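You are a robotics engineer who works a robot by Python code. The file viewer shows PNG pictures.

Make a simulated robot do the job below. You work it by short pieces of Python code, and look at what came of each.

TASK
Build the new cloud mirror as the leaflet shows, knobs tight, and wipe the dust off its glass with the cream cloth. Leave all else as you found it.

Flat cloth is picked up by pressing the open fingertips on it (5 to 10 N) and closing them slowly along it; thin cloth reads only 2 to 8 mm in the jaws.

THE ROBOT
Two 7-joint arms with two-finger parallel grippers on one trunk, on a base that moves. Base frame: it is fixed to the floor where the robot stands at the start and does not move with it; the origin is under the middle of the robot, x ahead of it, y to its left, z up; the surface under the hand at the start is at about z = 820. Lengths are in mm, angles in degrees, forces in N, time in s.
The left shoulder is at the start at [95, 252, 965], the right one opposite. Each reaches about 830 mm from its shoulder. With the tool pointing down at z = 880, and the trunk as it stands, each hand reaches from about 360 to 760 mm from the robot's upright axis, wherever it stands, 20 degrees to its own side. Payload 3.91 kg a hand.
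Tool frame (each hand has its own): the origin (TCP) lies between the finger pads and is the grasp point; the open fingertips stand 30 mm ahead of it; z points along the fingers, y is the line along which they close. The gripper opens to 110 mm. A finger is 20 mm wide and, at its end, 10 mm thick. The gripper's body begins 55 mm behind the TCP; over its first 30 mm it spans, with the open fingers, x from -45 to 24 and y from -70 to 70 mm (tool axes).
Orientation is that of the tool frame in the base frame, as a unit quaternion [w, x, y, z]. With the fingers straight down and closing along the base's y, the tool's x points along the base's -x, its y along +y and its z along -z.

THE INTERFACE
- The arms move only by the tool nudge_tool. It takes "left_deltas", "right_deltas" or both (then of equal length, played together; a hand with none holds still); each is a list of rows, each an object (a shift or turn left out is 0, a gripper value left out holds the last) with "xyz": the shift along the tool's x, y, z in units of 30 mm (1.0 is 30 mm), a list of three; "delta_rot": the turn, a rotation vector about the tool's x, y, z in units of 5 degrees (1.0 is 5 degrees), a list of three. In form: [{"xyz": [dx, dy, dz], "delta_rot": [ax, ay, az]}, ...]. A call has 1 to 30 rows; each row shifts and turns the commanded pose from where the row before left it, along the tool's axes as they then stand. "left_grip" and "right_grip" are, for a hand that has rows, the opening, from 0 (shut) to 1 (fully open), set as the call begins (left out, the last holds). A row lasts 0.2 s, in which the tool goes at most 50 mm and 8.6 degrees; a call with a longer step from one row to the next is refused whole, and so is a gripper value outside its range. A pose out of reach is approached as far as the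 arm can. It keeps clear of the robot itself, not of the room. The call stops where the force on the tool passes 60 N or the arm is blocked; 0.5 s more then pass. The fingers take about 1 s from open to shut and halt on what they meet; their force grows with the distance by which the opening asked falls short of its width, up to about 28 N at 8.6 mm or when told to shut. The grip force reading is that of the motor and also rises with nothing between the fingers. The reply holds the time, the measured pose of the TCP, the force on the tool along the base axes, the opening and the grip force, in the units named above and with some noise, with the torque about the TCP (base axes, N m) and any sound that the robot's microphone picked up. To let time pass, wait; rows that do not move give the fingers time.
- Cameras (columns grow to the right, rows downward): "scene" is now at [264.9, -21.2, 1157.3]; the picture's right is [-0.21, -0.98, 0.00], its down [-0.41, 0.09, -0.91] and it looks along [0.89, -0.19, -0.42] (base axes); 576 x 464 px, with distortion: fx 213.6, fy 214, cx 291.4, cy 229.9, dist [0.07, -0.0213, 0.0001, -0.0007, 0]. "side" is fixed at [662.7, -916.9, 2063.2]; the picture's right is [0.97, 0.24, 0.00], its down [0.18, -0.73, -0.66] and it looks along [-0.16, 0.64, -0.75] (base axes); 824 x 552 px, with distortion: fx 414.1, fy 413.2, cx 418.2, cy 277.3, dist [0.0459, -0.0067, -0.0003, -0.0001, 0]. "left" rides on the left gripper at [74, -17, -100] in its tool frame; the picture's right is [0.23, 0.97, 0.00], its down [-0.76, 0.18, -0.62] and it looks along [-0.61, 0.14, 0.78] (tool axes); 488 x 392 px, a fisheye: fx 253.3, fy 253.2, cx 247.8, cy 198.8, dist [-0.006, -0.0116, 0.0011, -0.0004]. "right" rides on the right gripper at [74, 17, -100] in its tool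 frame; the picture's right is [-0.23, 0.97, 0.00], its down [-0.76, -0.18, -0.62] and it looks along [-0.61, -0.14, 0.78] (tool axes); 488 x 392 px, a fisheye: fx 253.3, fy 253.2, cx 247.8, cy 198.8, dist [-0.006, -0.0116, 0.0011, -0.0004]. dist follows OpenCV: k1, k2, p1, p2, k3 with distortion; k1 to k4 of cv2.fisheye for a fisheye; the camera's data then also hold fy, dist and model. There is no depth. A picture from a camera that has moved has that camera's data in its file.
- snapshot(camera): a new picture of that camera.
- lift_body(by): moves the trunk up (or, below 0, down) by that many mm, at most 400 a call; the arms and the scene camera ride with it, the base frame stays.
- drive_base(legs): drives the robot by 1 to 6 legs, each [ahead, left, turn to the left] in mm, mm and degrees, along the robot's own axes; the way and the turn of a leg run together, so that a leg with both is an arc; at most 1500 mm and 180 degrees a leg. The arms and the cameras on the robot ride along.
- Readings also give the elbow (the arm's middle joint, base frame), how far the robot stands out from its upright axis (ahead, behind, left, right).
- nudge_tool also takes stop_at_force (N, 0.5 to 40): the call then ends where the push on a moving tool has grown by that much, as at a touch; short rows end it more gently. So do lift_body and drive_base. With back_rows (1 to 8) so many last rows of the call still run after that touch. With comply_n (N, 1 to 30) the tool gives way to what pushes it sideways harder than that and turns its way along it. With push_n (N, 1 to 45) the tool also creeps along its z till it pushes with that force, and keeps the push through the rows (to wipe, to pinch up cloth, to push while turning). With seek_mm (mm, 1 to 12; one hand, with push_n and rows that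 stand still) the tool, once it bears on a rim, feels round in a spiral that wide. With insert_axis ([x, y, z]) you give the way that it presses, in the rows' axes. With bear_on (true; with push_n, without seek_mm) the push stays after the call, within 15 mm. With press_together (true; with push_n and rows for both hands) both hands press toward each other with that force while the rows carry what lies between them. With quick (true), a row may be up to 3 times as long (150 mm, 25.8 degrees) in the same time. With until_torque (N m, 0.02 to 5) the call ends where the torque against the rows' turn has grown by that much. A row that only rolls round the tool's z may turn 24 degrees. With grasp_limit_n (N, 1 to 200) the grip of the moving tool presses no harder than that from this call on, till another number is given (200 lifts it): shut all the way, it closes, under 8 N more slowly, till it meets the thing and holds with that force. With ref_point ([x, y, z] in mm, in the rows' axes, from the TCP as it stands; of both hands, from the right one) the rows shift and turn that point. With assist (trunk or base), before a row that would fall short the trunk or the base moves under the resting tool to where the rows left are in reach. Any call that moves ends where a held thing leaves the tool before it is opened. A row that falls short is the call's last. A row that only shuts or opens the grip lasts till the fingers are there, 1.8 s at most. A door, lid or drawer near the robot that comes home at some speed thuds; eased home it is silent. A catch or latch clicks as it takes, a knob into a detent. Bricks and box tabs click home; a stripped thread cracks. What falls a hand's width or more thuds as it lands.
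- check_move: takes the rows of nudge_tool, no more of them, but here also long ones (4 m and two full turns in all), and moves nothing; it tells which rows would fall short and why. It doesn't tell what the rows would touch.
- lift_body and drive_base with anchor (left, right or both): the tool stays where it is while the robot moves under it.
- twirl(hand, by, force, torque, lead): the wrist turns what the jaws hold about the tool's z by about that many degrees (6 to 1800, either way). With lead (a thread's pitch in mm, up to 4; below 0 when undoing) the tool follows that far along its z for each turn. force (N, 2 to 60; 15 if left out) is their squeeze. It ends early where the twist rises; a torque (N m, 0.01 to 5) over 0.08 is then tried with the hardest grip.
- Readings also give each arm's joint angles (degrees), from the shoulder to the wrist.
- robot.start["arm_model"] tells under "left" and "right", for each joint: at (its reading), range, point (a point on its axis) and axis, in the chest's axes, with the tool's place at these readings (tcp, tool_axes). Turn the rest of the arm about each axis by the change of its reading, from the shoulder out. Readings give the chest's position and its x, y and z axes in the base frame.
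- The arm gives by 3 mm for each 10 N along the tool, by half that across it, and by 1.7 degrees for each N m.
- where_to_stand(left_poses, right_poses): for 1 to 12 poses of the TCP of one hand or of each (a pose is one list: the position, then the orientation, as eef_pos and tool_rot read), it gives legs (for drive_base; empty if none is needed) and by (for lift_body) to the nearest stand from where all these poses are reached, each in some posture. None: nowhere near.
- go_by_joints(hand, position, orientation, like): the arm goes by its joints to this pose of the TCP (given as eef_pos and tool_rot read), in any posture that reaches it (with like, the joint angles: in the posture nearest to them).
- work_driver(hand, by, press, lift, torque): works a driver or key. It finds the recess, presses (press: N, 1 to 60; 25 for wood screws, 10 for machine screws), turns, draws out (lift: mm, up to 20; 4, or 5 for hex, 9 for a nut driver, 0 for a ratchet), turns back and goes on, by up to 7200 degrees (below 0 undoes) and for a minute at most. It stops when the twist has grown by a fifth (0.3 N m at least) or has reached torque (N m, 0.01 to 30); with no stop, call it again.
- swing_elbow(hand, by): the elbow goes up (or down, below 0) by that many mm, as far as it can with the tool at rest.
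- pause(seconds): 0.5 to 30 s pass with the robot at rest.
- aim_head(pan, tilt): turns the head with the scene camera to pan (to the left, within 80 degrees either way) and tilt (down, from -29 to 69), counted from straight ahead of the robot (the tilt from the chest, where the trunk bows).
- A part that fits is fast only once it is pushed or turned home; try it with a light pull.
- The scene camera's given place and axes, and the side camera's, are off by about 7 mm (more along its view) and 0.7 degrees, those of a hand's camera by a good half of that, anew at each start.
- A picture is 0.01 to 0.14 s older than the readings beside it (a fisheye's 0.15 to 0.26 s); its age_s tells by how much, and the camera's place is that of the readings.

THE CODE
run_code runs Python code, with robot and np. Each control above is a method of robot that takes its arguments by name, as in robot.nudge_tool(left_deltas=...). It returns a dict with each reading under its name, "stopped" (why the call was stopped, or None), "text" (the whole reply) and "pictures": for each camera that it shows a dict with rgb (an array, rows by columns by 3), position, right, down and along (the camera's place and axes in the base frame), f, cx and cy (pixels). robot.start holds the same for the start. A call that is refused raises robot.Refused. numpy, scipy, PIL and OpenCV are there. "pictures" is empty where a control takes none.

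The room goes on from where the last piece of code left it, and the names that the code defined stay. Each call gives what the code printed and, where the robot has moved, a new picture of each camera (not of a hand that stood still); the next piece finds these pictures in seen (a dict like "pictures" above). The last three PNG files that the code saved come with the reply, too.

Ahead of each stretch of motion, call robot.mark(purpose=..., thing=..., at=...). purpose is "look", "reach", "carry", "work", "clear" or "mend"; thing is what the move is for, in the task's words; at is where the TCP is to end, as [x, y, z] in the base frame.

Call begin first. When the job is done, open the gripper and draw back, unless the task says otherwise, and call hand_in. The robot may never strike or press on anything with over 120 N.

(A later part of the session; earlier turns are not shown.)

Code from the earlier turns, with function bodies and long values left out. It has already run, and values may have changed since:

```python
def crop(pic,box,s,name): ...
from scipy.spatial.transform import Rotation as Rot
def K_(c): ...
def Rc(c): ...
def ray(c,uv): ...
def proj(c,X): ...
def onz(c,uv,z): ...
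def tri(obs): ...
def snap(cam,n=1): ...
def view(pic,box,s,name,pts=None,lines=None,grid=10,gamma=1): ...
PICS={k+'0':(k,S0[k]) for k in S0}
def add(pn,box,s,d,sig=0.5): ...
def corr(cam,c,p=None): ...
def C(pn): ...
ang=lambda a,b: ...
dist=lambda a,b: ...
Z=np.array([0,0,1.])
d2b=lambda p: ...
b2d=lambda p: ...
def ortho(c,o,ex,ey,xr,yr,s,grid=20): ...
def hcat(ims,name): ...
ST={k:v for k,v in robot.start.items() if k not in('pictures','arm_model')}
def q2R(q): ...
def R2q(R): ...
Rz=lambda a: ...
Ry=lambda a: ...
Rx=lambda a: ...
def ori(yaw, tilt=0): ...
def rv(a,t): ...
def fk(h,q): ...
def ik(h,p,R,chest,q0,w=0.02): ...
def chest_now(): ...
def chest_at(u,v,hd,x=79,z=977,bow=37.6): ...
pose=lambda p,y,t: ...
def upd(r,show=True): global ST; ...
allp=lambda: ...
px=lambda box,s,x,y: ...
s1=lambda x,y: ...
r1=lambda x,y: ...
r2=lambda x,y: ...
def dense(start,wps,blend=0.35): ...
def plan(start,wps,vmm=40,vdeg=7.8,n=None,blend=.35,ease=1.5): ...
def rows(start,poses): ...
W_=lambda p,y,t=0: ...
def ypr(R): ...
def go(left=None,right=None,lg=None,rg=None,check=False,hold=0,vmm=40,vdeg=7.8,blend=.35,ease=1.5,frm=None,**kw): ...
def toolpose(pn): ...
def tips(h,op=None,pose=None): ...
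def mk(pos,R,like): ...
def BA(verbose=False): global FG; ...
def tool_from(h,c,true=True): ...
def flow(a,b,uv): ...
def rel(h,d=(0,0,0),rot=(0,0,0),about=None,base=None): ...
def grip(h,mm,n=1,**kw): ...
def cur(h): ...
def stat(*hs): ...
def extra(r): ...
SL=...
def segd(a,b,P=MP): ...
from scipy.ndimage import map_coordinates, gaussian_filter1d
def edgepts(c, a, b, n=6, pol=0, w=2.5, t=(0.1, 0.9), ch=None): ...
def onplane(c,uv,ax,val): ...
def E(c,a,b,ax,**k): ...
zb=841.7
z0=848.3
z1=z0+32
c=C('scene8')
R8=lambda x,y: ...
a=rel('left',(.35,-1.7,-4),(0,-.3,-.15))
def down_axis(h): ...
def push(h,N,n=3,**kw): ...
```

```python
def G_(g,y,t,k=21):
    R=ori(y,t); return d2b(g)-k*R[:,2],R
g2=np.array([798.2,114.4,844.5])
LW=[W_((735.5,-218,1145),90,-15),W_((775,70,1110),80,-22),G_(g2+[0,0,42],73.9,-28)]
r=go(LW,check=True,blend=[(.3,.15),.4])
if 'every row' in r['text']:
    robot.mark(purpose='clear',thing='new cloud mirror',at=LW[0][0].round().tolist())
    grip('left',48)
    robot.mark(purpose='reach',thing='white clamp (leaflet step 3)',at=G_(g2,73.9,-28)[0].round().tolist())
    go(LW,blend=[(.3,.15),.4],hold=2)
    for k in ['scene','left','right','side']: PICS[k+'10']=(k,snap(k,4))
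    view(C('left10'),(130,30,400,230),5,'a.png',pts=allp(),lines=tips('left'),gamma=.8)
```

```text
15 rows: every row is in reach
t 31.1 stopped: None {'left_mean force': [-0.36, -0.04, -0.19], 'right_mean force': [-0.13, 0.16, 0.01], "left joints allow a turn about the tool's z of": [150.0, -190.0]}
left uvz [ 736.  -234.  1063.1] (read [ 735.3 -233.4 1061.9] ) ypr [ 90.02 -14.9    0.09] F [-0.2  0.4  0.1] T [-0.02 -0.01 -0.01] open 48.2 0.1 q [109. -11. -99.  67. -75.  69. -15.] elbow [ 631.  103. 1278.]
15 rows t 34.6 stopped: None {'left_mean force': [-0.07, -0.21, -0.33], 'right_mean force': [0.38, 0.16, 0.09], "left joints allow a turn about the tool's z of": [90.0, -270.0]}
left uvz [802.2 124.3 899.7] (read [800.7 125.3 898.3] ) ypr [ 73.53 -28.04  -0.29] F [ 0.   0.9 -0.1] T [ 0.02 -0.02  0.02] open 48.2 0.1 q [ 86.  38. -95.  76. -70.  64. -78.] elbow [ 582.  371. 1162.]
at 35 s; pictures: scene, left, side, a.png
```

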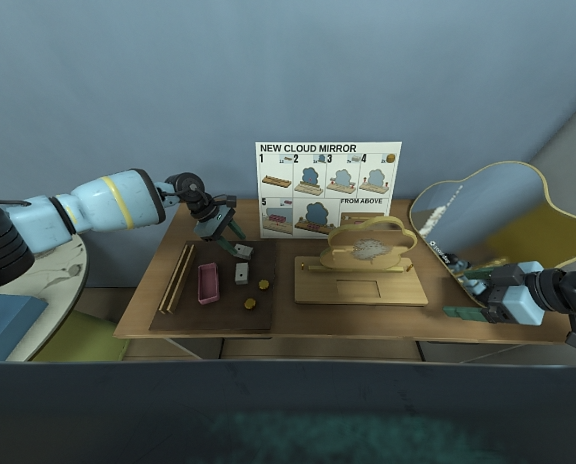

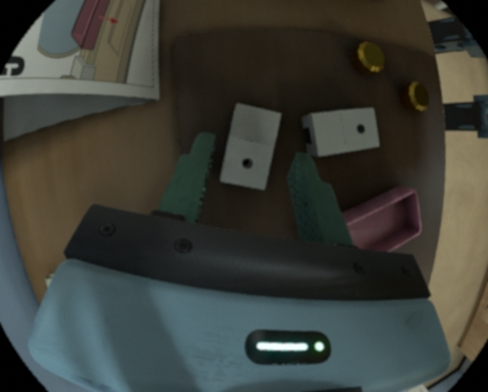

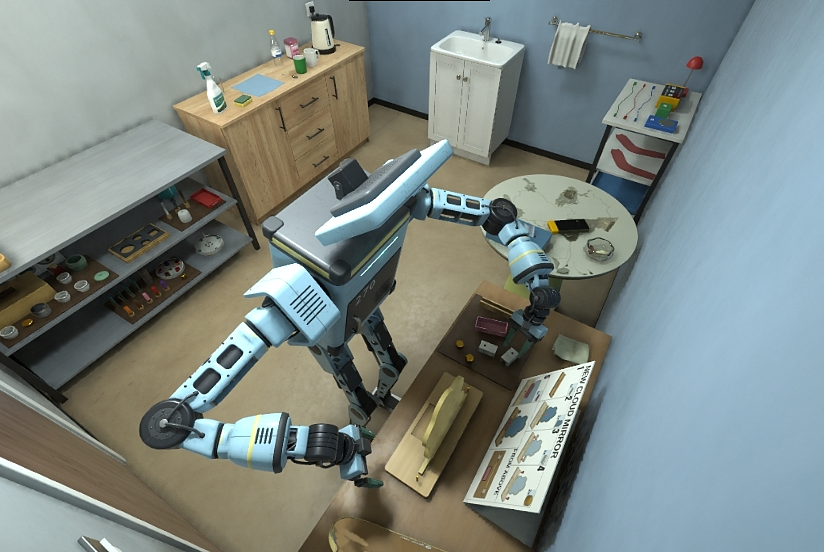

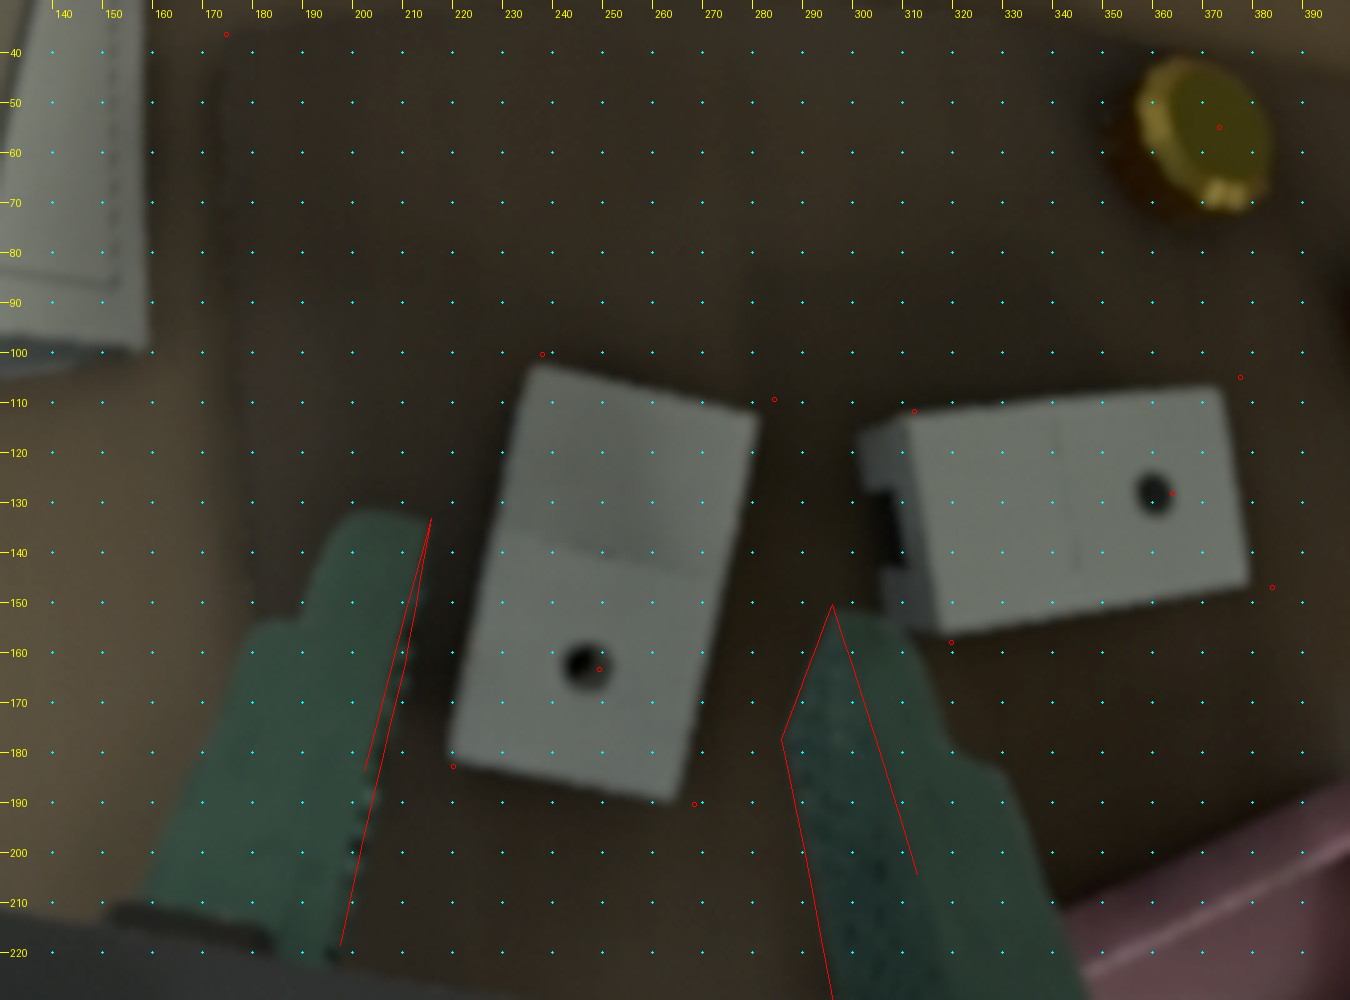

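```python
def Q(pn,box,s,pts,z): return b2d(onz(C(pn),[px(box,s,*p) for p in pts],z))
q=Q('left10',(130,30),5,[(531,360),(762,415),(675,802),(444,760),(588,667)],852.5); print(q)
ax=(q[0]+q[1]-q[2]-q[3])/2; y2=np.degrees(np.arctan2(ax[1],ax[0]))+180; print(y2,np.linalg.norm(ax),np.linalg.norm(q[0]-q[1]),np.linalg.norm(q[4]-(q[2]+q[3])/2))
q1=Q('left10',(130,30),5,[(904,413),(939,636),(1251,584),(1221,383),(1153,494)],852.5); print(q1)
ax1=(q1[0]+q1[1]-q1[2]-q1[3])/2; print(np.degrees(np.arctan2(ax1[1],ax1[0])), np.linalg.norm(q1[4]-q[4]),dist('h1','h2'))
g2=q[4]+2*ax/np.linalg.norm(ax); g2[2]=844.5
go([G_(g2+[0,0,22],y2,-28),G_(g2,y2,-28)],vmm=12)
grip('left',0)
G2=cur('left')
```

```text
[[804.48  73.12 852.5 ]
 [773.31  82.57 852.5 ]
 [789.56 135.58 852.5 ]
 [820.84 126.68 852.5 ]
 [800.17 115.83 852.5 ]]
72.98518498712835 55.72109833513495 32.57265093692003 16.11080013543369
[[752.41  82.74 852.5 ]
 [749.41 115.04 852.5 ]
 [693.84 108.95 852.5 ]
 [697.14  76.81 852.5 ]
 [711.95  94.82 852.5 ]]
6.186397739723603 90.69131835801954 92.66806536627156
5 rows t 36.0 stopped: None {"left joints allow a turn about the tool's z of": [90.0, -280.0]}
left uvz [802.6 122.8 863.9] (read [802.5 122.4 864. ] ) ypr [ 73.04 -28.06  -0.32] F [-0.3  0.1 -0.1] T [ 0.    0.   -0.01] open 48.2 0.1 q [ 82.  35. -95.  71. -71.  62. -81.] elbow [ 583.  360. 1141.]
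t 36.5 stopped: None {'left_mean force': [0.24, -0.12, 0.16], 'right_mean force': [-0.02, -0.24, 0.32], "left joints allow a turn about the tool's z of": [90.0, -280.0]}
left uvz [803.2 121.9 863.5] (read [802.6 122.2 864.2] ) ypr [ 73.27 -27.64  -0.1 ] F [ 0.8 -0.8  0.4] T [0.01 0.01 0.  ] open 31.0 27.3 q [ 83.  35. -95.  71. -71.  62. -81.] elbow [ 584.  360. 1144.]
at 37 s; pictures: scene, left, side
```

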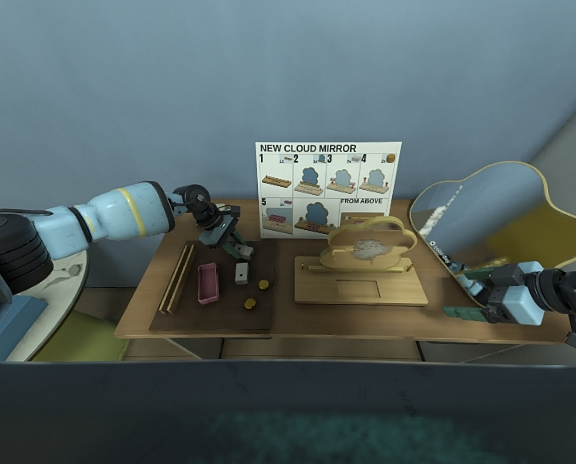

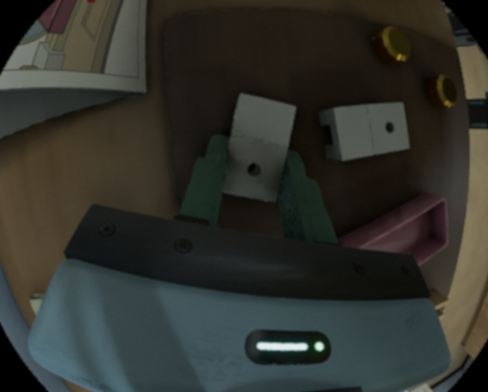

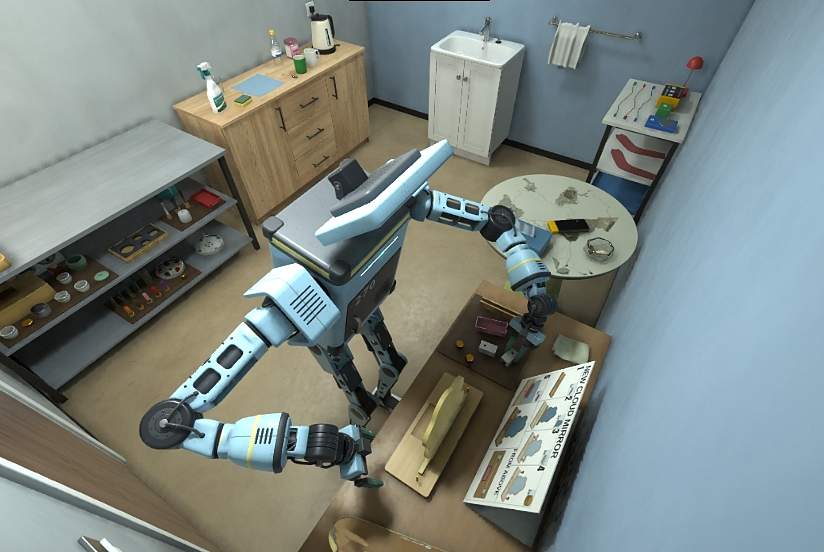

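```python
robot.mark(purpose='carry',thing='white clamp onto the left stud',at=G_((734.4,-82,860.5),90,-28)[0].round().tolist())
go([G_(g2+[0,0,58],y2,-27.9),G_((734.4,-27,902),90,-27.9)],vmm=28,blend=[(.6,.3)],hold=2)
for k in ['scene','left']: PICS[k+'11']=(k,snap(k,4))
view(C('left11'),(170,0,370,220),6,'a.png',pts=allp(),gamma=.8)
```

```text
9 rows t 38.8 stopped: None {'left_mean force': [0.14, -0.29, -0.49], 'right_mean force': [0.18, -0.14, 0.15], "left joints allow a turn about the tool's z of": [140.0, -200.0]}
left uvz [734.7 -16.1 921.7] (read [733.3 -15.3 921.2] ) ypr [ 89.53 -27.91   0.08] F [-0.2 -0.2 -0.4] T [ 0.02 -0.02 -0.01] open 31.0 28.3 q [  92.   31. -103.   98.  -89.   48.  -27.] elbow [ 603.  341. 1182.]
at 39 s; pictures: scene, left, side, a.png
```

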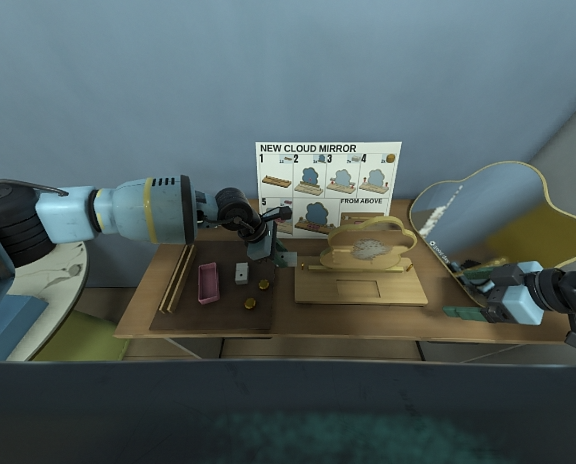

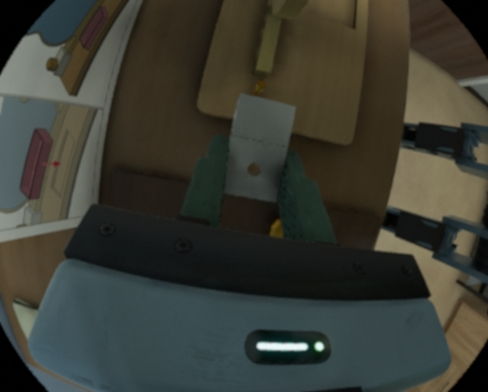

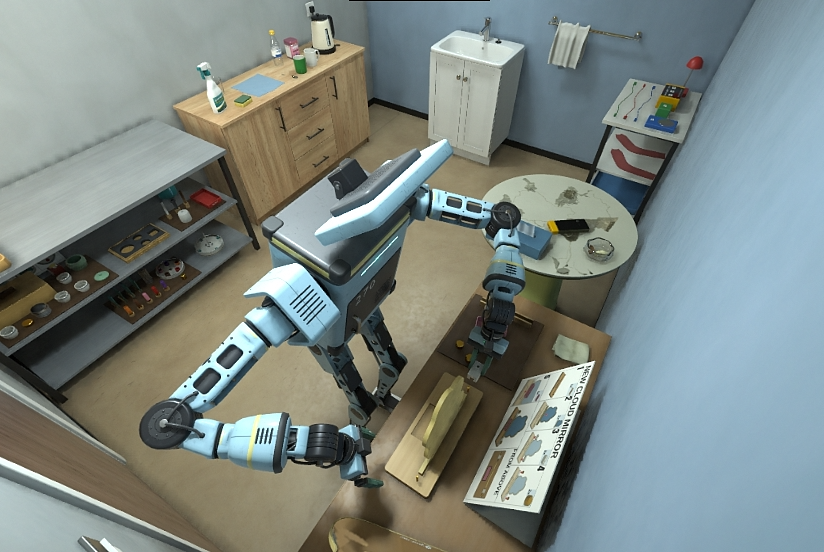

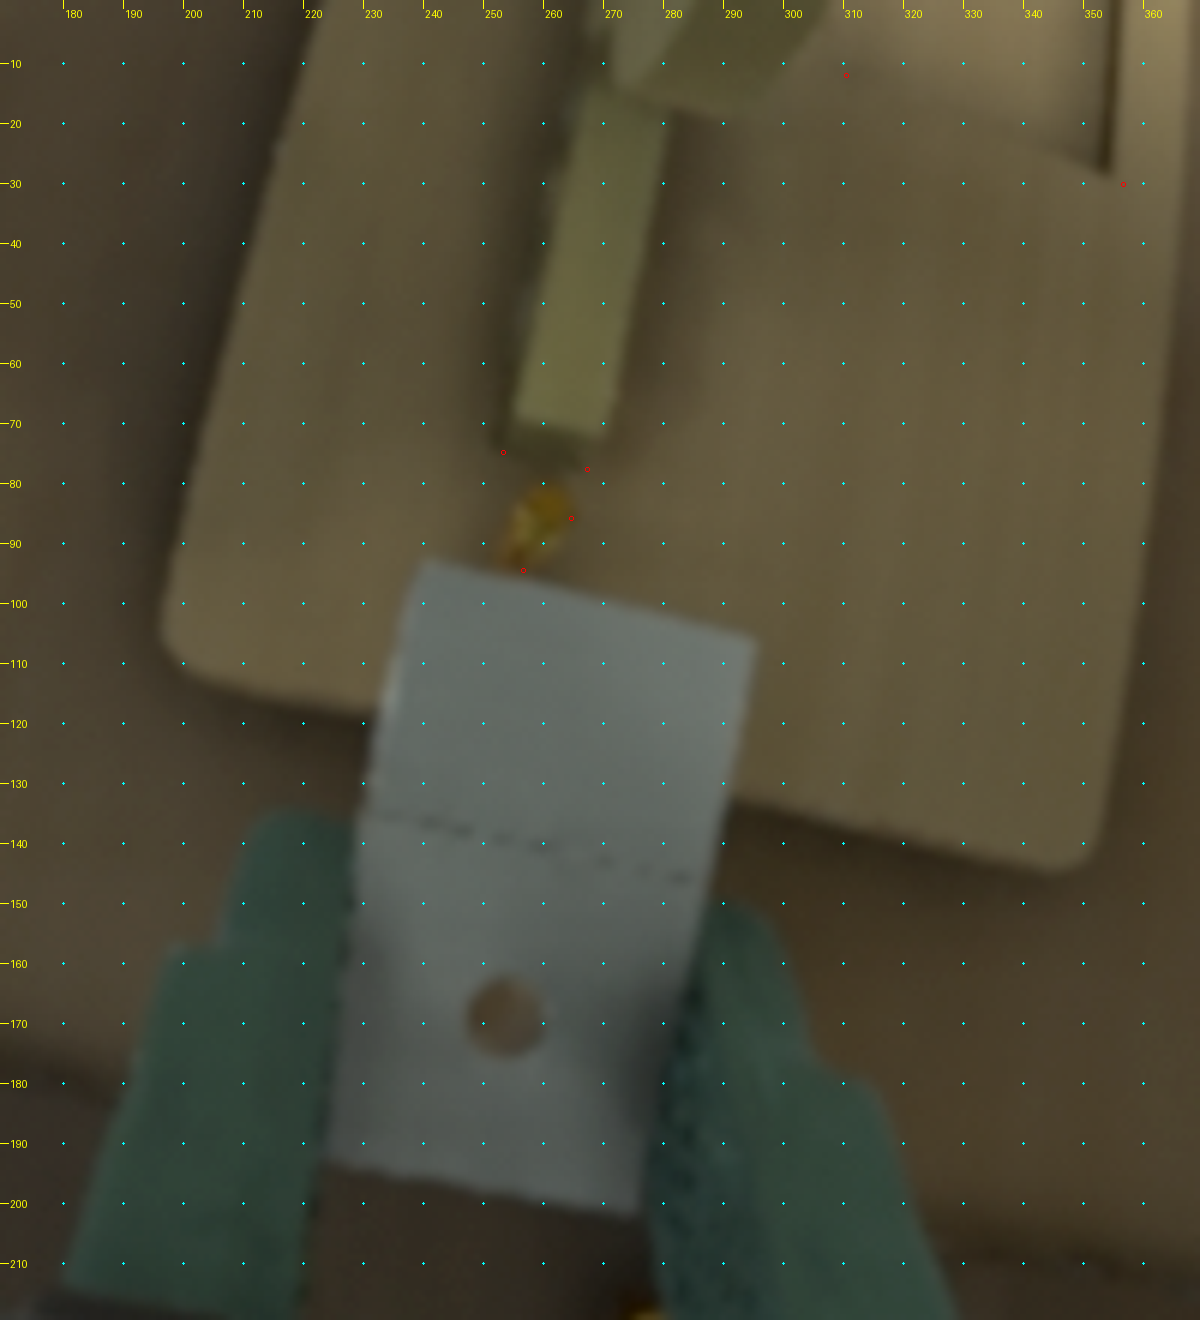

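```python
q=Q('left11',(170,0),6,[(423,555),(759,637),(641,1217),(323,1159),(506,1017)],910.7); print(q)
ax=(q[0]+q[1]-q[2]-q[3])/2; yc=np.degrees(np.arctan2(ax[1],ax[0]))+180; print(yc,np.linalg.norm(ax),np.linalg.norm(q[0]-q[1]),np.linalg.norm(q[2]-q[3]))
s=Q('left11',(170,0),6,[(550,507)],875); f=Q('left11',(170,0),6,[(513,418),(607,438),(585,95),(670,115)],855); print(s,f)
p,R=cur('left'); HOLE=R.T@(d2b(q[4])-p); print('hole in tool',HOLE, 'cam',b2d(C('left11')['position']))
c=C('left11'); print(E(c,(729,-100,855),(729,-135,855),2,n=3)[:,0],E(c,(741,-100,855),(741,-135,855),2,n=3)[:,0],E(c,(729,-96,855),(741,-96,855),2,n=1,t=(.3,.7))[:,1])
```

```text
[[750.1  -63.18 910.7 ]
 [718.51 -62.86 910.7 ]
 [718.41  -7.59 910.7 ]
 [748.42  -7.79 910.7 ]
 [734.59 -23.46 910.7 ]]
90.91921651953241 55.33220262092607 31.585965947803697 30.013130706596726
[736.06 -80.52 875.  ] [[ 740.94  -97.28  855.  ]
 [ 728.54  -97.54  855.  ]
 [ 740.91 -149.51  855.  ]
 [ 728.92 -149.76  855.  ]]
hole in tool [ 1.39  0.04 13.2 ] cam [ 754.06  -31.23 1046.15]
[728.72 728.84 728.76] [740.88 740.92 740.88] [-97.45]
at 39 s; pictures: none, as the robot has not moved
```

```python
a=rel('left',np.array([735.2,-80.5,908])-q[4],(0,0,.45),about=q[4])
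go([a],vmm=18)
p,R=cur('left'); hh=b2d(p+R@HOLE); print('hole',hh)
a=rel('left',np.array([735.2,-80.5,hh[2]-3])-hh,(0,0,90-ypr(R)[0]),about=hh)
go([a,rel('left',(0,0,-42),base=a)],vmm=3.5,blend=.05,ease=0,stop_at_force=4)
p,R=cur('left'); print('hole',b2d(p+R@HOLE))
for k in ['scene','left']: PICS[k+'12']=(k,snap(k,4))
view(C('left12'),(170,20,370,240),5,'a.png',gamma=.8)
```

```text
5 rows t 40.1 stopped: None {"left joints allow a turn about the tool's z of": [150.0, -190.0]}
left uvz [733.4 -73.  919.3] (read [733.  -72.1 918.9] ) ypr [ 90.07 -27.91   0.16] F [-0.  -0.3 -0.1] T [ 0.05  0.01 -0.02] open 31.0 28.8 q [  91.   22. -102.   93.  -91.   48.  -21.] elbow [ 622.  292. 1176.]
hole [733.29 -80.45 908.32]
14 rows t 43.6 stopped: stopped in row 14 (left hand): the force on the tool changed by as much as was asked; the commanded pose now lies on the row's line, as far along as the tool got {"left joints allow a turn about the tool's z of": [140.0, -200.0], 'stopped in row 14 (left hand)': "the force on the tool changed by as much as was asked; the commanded pose now lies on the row's line, as far along as the tool got"}
left uvz [737.  -73.4 877.1] (read [734.5 -73.2 876.9] ) ypr [ 90.01 -28.03   0.09] F [-2.2 -0.8  1. ] T [ 0.03  0.04 -0.05] open 31.0 28.1 q [  87.   20. -104.   89.  -92.   45.  -24.] elbow [ 620.  283. 1152.]
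hole [736.91 -80.79 866.08]
at 44 s; pictures: scene, left, side, a.png
```

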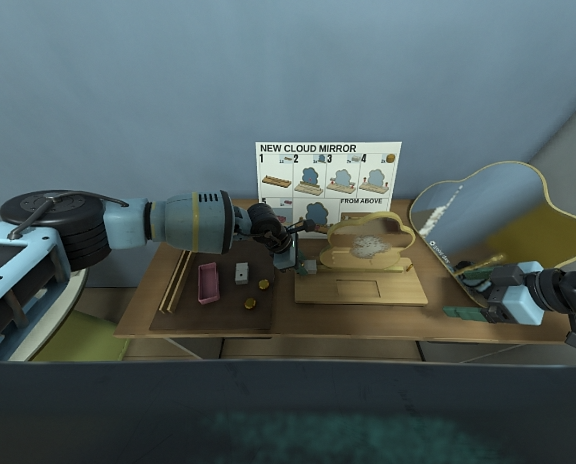

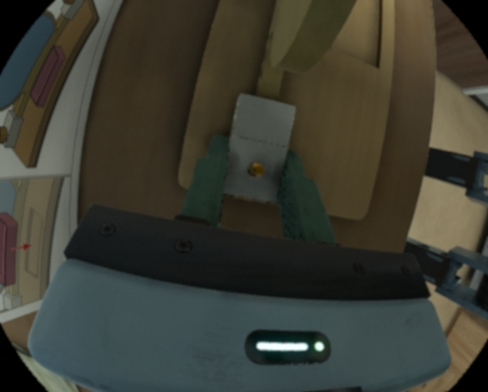

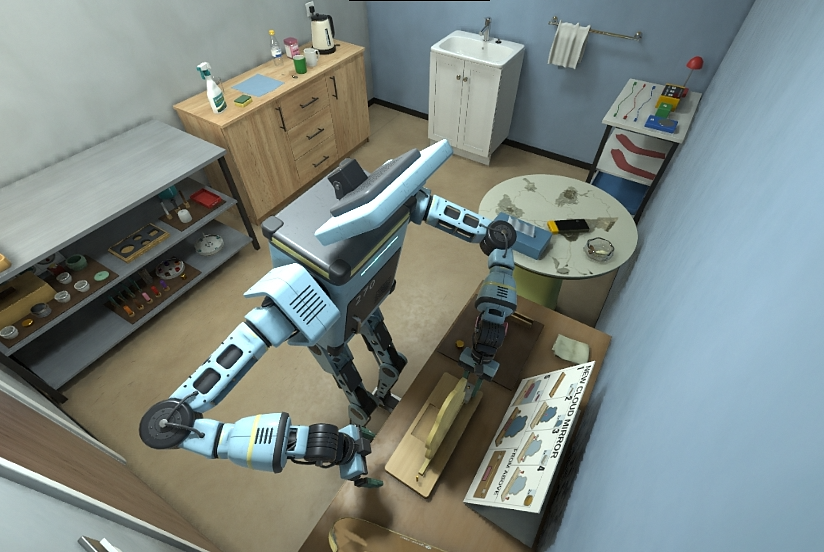

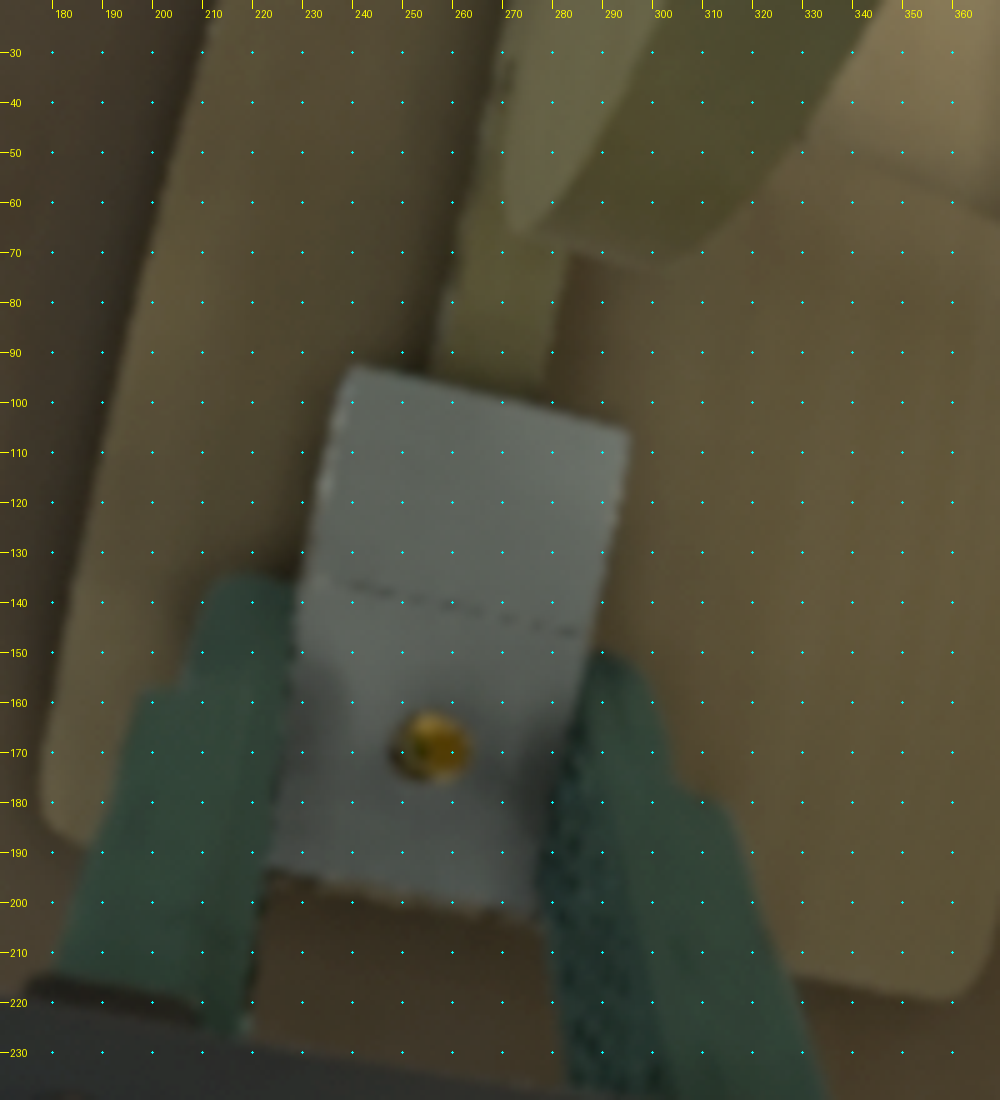

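```python
robot.mark(purpose='work',thing='white clamp, pressed home on the left stud',at=cur('left')[0].round().tolist())
push('left',8,3)
gA=np.array([634,60.5,838.5])
LW=[rel('left',(0,14,45)),G_((690,10,915),100,-28,24),G_(gA+[0,0,38],110,-28,24)]
r=go(LW,check=True,vmm=30)
if 'every row' in r['text'] and abs(cur('left')[0][2]-877)<3:
    robot.mark(purpose='clear',thing='white clamp',at=LW[0][0].round().tolist())
    grip('left',48)
    robot.mark(purpose='reach',thing='knob',at=G_(gA,110,-28,24)[0].round().tolist())
    go(LW,vmm=30,hold=2)
    for k in ['scene','left','right','side']: PICS[k+'13']=(k,snap(k,4))
    view(C('left13'),(130,60,370,230),6,'a.png',pts=allp(),gamma=.7)
    view(C('scene13'),(280,205,440,315),8,'b.png',pts=allp(),gamma=.8)
```

```text
t 44.4 stopped: None {'left_mean force': [-3.9, 0.72, 6.35], 'right_mean force': [-0.03, 0.16, -0.17], "left joints allow a turn about the tool's z of": [140.0, -200.0]}
left uvz [736.2 -73.3 878.1] (read [734.5 -73.2 876.8] ) ypr [ 89.82 -28.04  -0.01] F [-3.7  0.2  8. ] T [ 0.09 -0.   -0.04] open 31.0 27.9 q [  87.   20. -104.   88.  -92.   44.  -24.] elbow [ 620.  283. 1152.]
9 rows: every row is in reach
t 45.8 stopped: None {'left_mean force': [-0.58, -0.18, 0.09], 'right_mean force': [0.29, 0.08, 0.06], "left joints allow a turn about the tool's z of": [140.0, -200.0]}
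left uvz [736.4 -73.1 878.4] (read [734.7 -73.  877. ] ) ypr [ 89.93 -27.97   0.06] F [0.2 0.1 0. ] T [ 0.03 -0.01  0.01] open 47.7 0.1 q [  87.   20. -104.   89.  -92.   45.  -24.] elbow [ 620.  283. 1152.]
9 rows t 48.1 stopped: None {'left_mean force': [0.15, -0.24, 0.51], 'right_mean force': [-0.08, 0.2, -0.37], "left joints allow a turn about the tool's z of": [220.0, -220.0]}
left uvz [627.9  71.4 892.5] (read [627.9  71.4 893.2] ) ypr [109.86 -28.27  -0.13] F [ 0.2 -0.7  0.7] T [0.04 0.02 0.02] open 47.7 0.0 q [  85.   52. -108.  127. -126.   45.   16.] elbow [ 529.  437. 1168.]
at 48 s; pictures: scene, left, side, a.png, b.png
```

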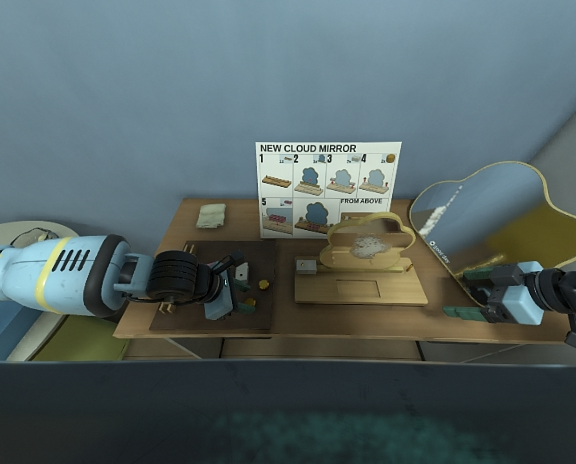

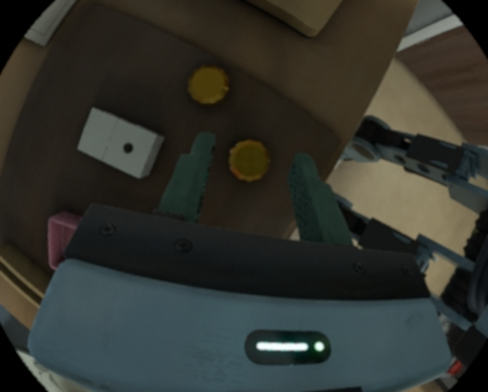

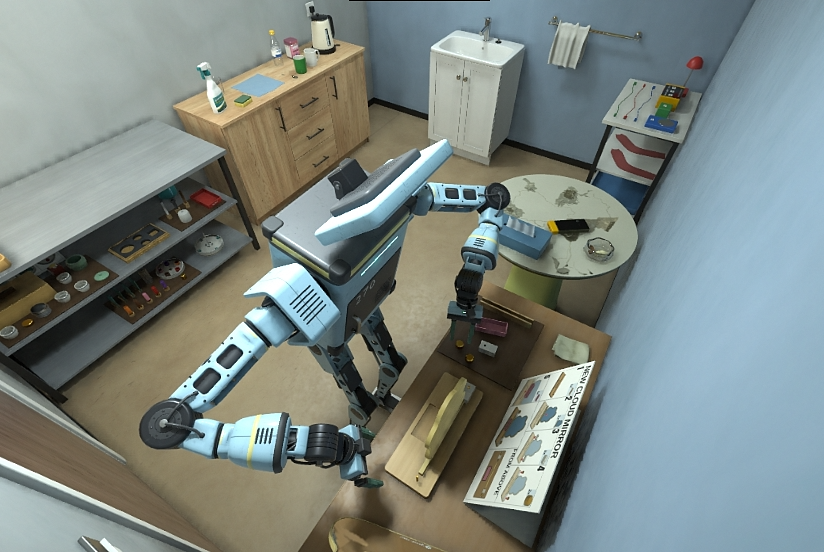

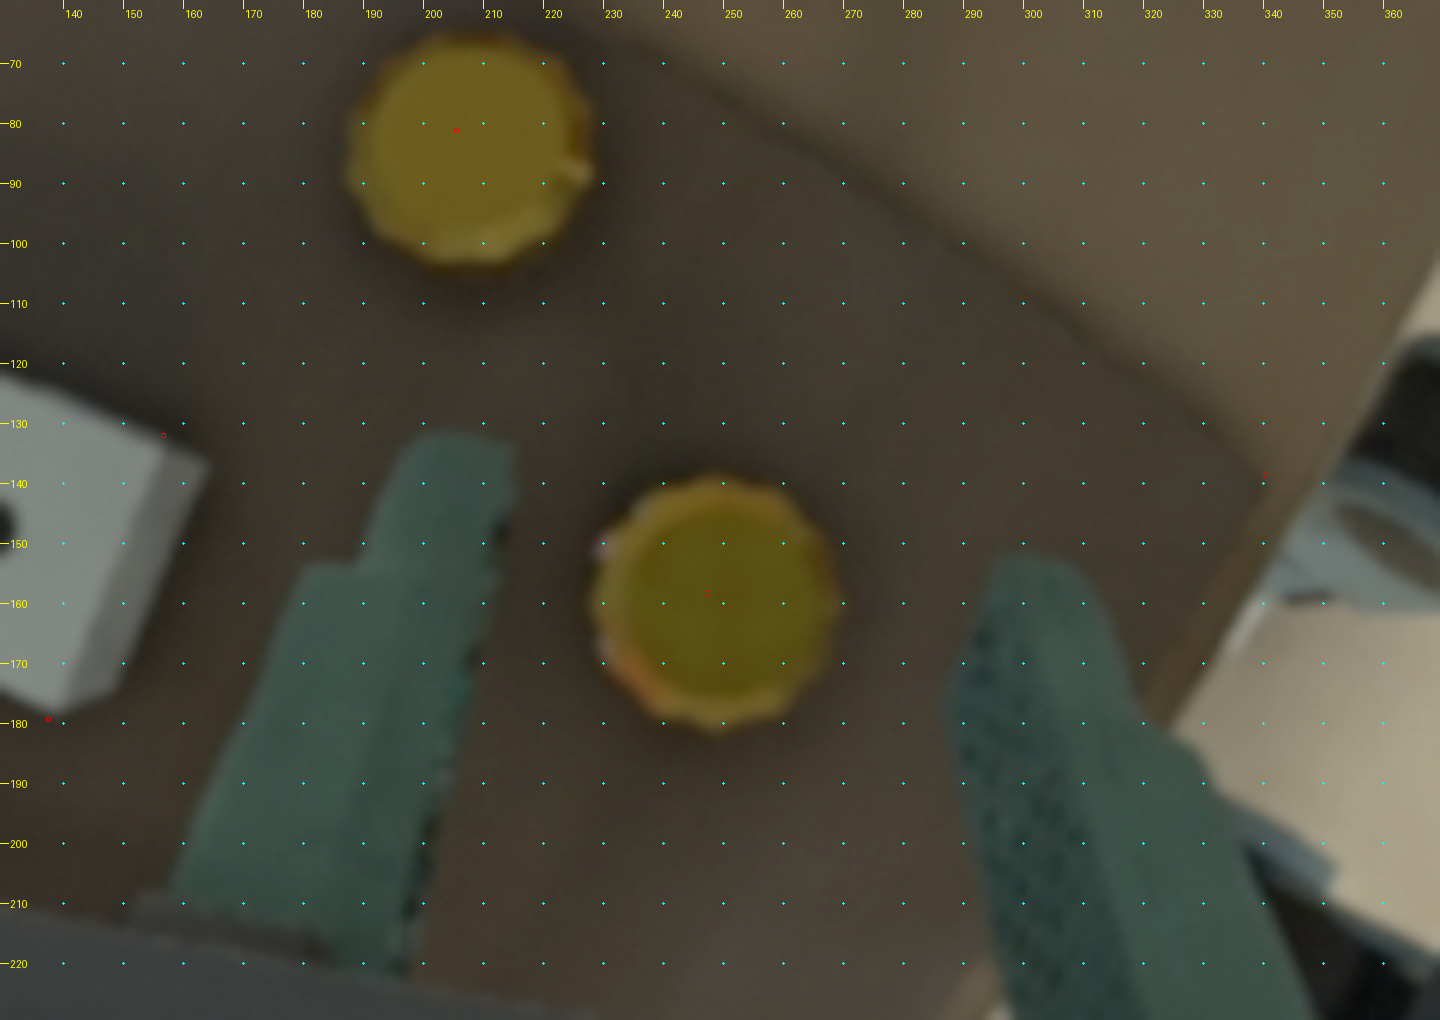

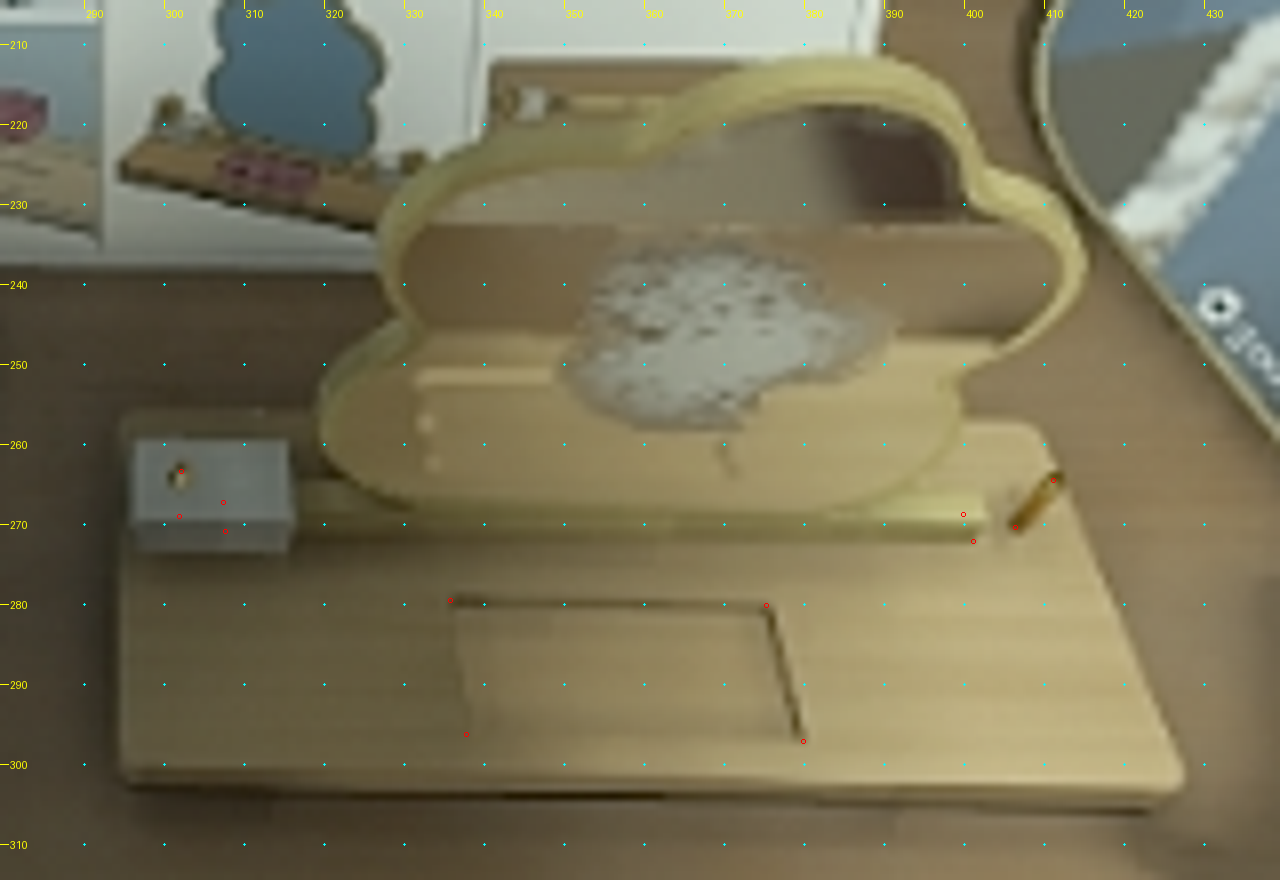

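```python
L13=lambda x,y:(C('left13'),px((130,60),6,x,y)); L10=lambda x,y:(C('left10'),px((130,30),5,x,y))
X,e=tri([L13(468,138),L10(1219,122)]); print('kB',b2d(X),e)
def blob(c,uv,r,dark=True):
    g=c['rgb'].astype(float).mean(2); uv=np.array(uv,float)
    for i in range(4):
        yy,xx=np.mgrid[:g.shape[0],:g.shape[1]]; m=np.hypot(xx-uv[0],yy-uv[1])<r; ref=np.percentile(g[m],80); w=np.clip((ref-g)/ref*4-.4,0,1)*m
        uv=np.array([(w*xx).sum(),(w*yy).sum()])/w.sum()
    return uv
X,e=tri([(C('left13'),blob(C('left13'),(127.5,147),9)),(C('left10'),blob(C('left10'),(360,128),9))]); print('h1',b2d(X),e)
vs=Q('left13',(130,60),6,[(720,471),(783,490),(843,604),(779,717),(716,734),(655,714),(589,602),(657,488)],842); cA=vs.mean(0); print(cA,np.linalg.norm(vs-cA,axis=1),np.degrees(np.arctan2(*(vs-cA)[:,[1,0]].T))%30)
print(Q('left13',(130,60),6,[(722,604),(468,138)],845))
vb=Q('left13',(130,60),6,[(595,175),(562,233),(505,263),(433,262),(375,230),(346,178),(350,117),(592,113)],842); cB=Q('left13',(130,60),6,[(470,147)],842); print(cB,np.linalg.norm(vb-cB,axis=1),np.degrees(np.arctan2(*(vb-cB)[:,[1,0]].T))%30)
g1=np.array([709,94.7,844.5])
for RW in ([W_((600,-250,900),30,18),W_((620,-40,910),15,16),G_(g1+[0,0,45],6.2,16)],[W_((635,-300,930),45,10),W_((640,-40,930),25,12),G_(g1+[0,0,45],6.2,16)],[W_((640,-330,925),70,10),W_((640,-40,925),50,12),G_(g1+[0,0,45],6.2,16)]):
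    go([W_((640,200,960),110,-28),W_((650,330,960),110,-28)],RW,check=True)
```

```text
kB [684.03  28.61 844.16] [[0.3, -1.0], [0.2, 0.8]]
h1 [708.61  95.03 847.65] [[0.2, -0.6], [0.2, 0.5]]
[630.68  60.63 842.  ] [15.28 15.13 14.68 15.24 15.36 14.87 14.92 15.05] [ 0.86  1.77  1.   29.73  0.71  1.92  0.92 29.6 ]
[[630.56  60.61 845.  ]
 [683.66  29.55 845.  ]]
[683.43  29.76 842.  ] [14.91 15.12 14.8  14.46 14.62 14.75 14.74 14.64] [17.64 16.84 18.2  15.31 13.73 14.59 14.82 17.9 ]
15 rows: right hand would fall short: row 14 (row 14: the arm would meet the robot's body; short by 18.0 mm and 1.0 degrees; the last pose is in reach with the trunk moved by -50.0 mm; with assist the robot looks for a place from which the rows are in reach)
15 rows: every row is in reach
17 rows: every row is in reach
at 48 s; pictures: scene, side
```

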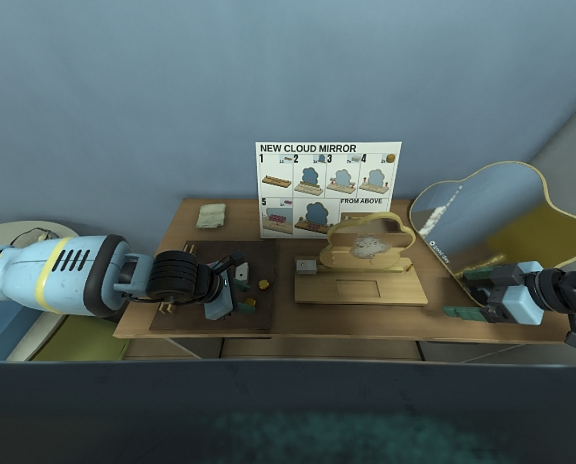

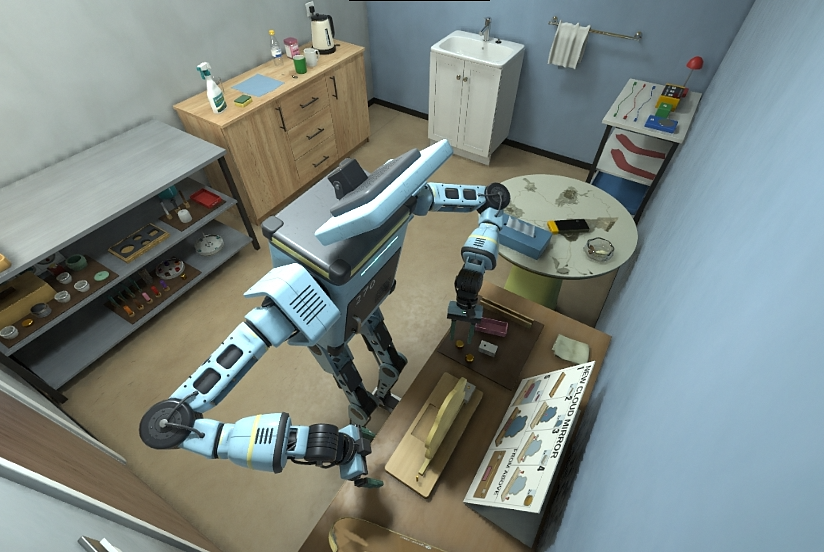

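```python
def cur(h):
    p,R=tool_from(h,robot.snapshot(camera=h)['pictures'][h],False)
    R2=q2R(ST[h+'_tool_rot'])
    return (p+np.array(ST[h+'_eef_pos']))/2,Rot.from_matrix([R,R2]).mean().as_matrix()
gA=np.array([630.9,60.6,838.2])
go([G_(gA+[0,0,18],105.8,-28,24),G_(gA,105.8,-28,24)],vmm=12)
grip('left',0)
GA=cur('left')
for k in ['scene','left']: PICS[k+'14']=(k,snap(k,4))
view(C('left14'),(170,100,340,230),7,'a.png',gamma=.7)
```

```text
4 rows t 49.4 stopped: None {"left joints allow a turn about the tool's z of": [220.0, -230.0]}
left uvz [630.2  71.5 860.2] (read [630.6  72.4 860. ] ) ypr [106.36 -28.11  -0.01] F [-0.6  0.2 -0.7] T [ 0.03 -0.   -0.01] open 47.7 0.0 q [  84.   49. -112.  122. -126.   40.   10.] elbow [ 534.  429. 1158.]
t 49.9 stopped: None {'left_mean force': [0.02, 0.18, -0.02], 'right_mean force': [-0.14, 0.14, -0.2], "left joints allow a turn about the tool's z of": [220.0, -230.0]}
left uvz [629.6  71.  859.7] (read [630.2  72.4 859.9] ) ypr [105.82 -27.64  -0.18] F [-0.5 -0.8  0. ] T [0.   0.   0.01] open 26.5 28.1 q [  84.   49. -112.  122. -126.   40.   10.] elbow [ 533.  425. 1161.]
at 50 s; pictures: scene, left, side, a.png
```

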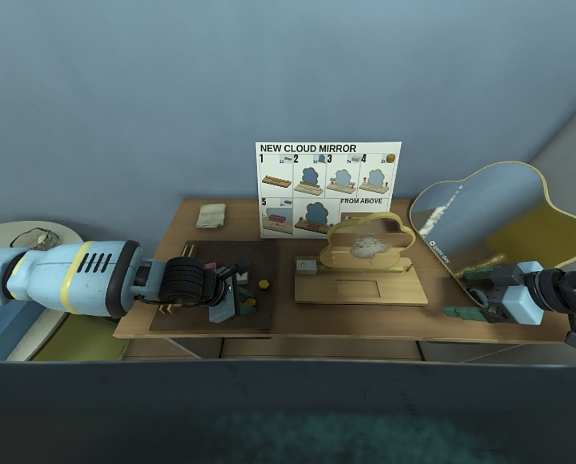

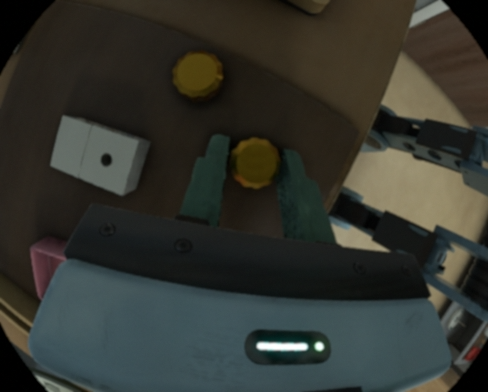

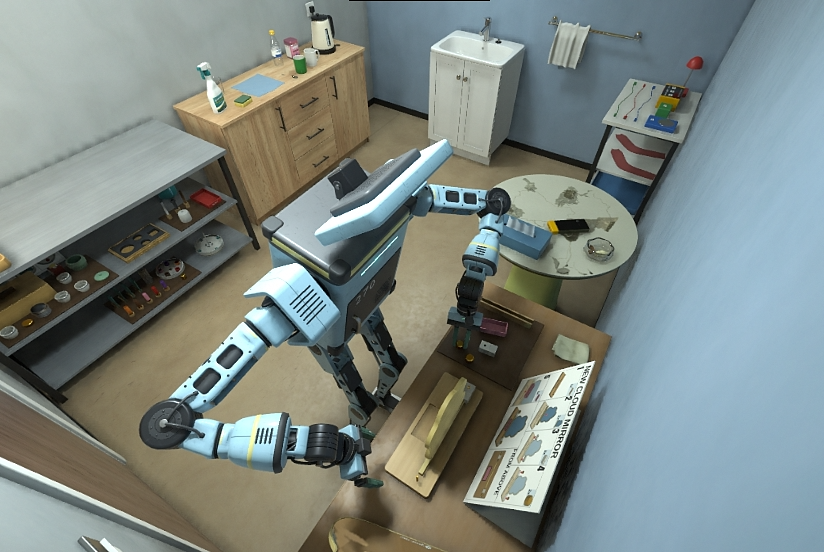

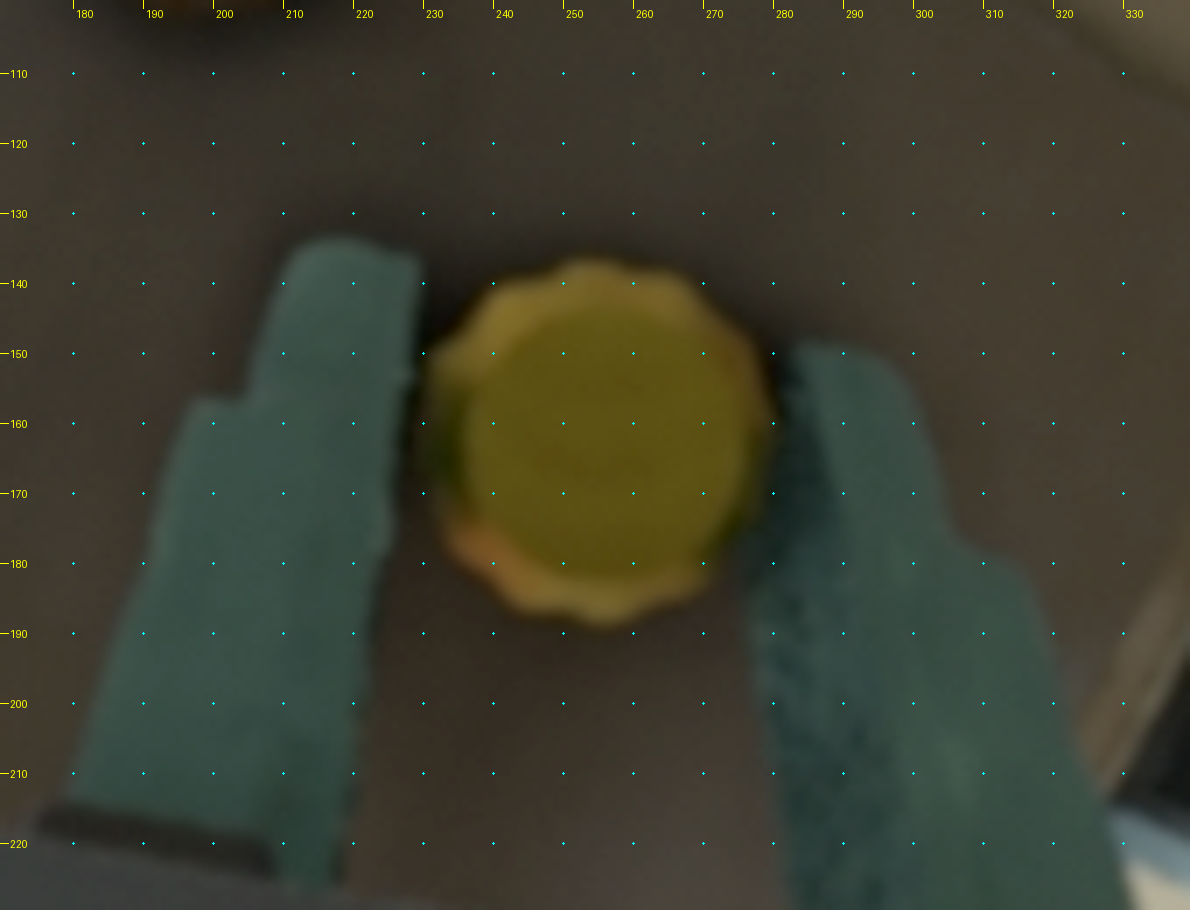

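```python
LW=[rel('left',(0,5,75)),W_((660,310,950),110,-28)]
RW=[W_((635,-300,930),45,10),W_((640,-40,930),25,12),G_(g1+[0,0,45],6.2,15)]
kw2=dict(blend=[(.4,.35),.35],vmm=36)
go(LW,RW+[G_(g1,6.2,15)],check=True)
r=go(LW,RW,check=True,**kw2)
if 'every row' in r['text']:
    robot.mark(purpose='reach',thing='second white clamp',at=G_(g1,6.2,15)[0].round().tolist())
    go(LW,RW,rg=48,hold=2,**kw2)
    for k in ['scene','left','right']: PICS[k+'15']=(k,snap(k,4))
    view(C('right15'),(150,60,340,220),7,'a.png',pts=allp(),lines=tips('right'),gamma=.7)
    view(C('left15'),(170,100,340,230),7,'b.png',gamma=.7)
```

```text
16 rows: every row is in reach
17 rows: every row is in reach
17 rows t 55.0 stopped: None {'left_mean force': [0.08, 0.12, -0.97], 'right_mean force': [0.31, 0.08, 0.49], "left joints allow a turn about the tool's z of": [120.0, -220.0], "right joints allow a turn about the tool's z of": [20.0, -260.0]}
left uvz [660.2 311.2 948.4] (read [659.5 311.4 948.6] ) ypr [110.4  -28.06   0.36] F [ 0.8  0.1 -1. ] T [-0.    0.01 -0.01] open 26.5 28.2 q [  96.   84. -107.  114.  -78.   49.  -50.] elbow [ 374.  522. 1226.]
right uvz [704.4  93.5 910.1] (read [704.3  93.6 909.4] ) ypr [ 6.25 14.77  0.09] F [-0.7 -0.4  0.4] T [-0.    0.01 -0.01] open 47.8 0.0 q [ 63. -14. -71.  75.  31. -97.  68.] elbow [ 564. -205. 1049.]
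at 55 s; pictures: scene, right, left, side, a.png, b.png
```

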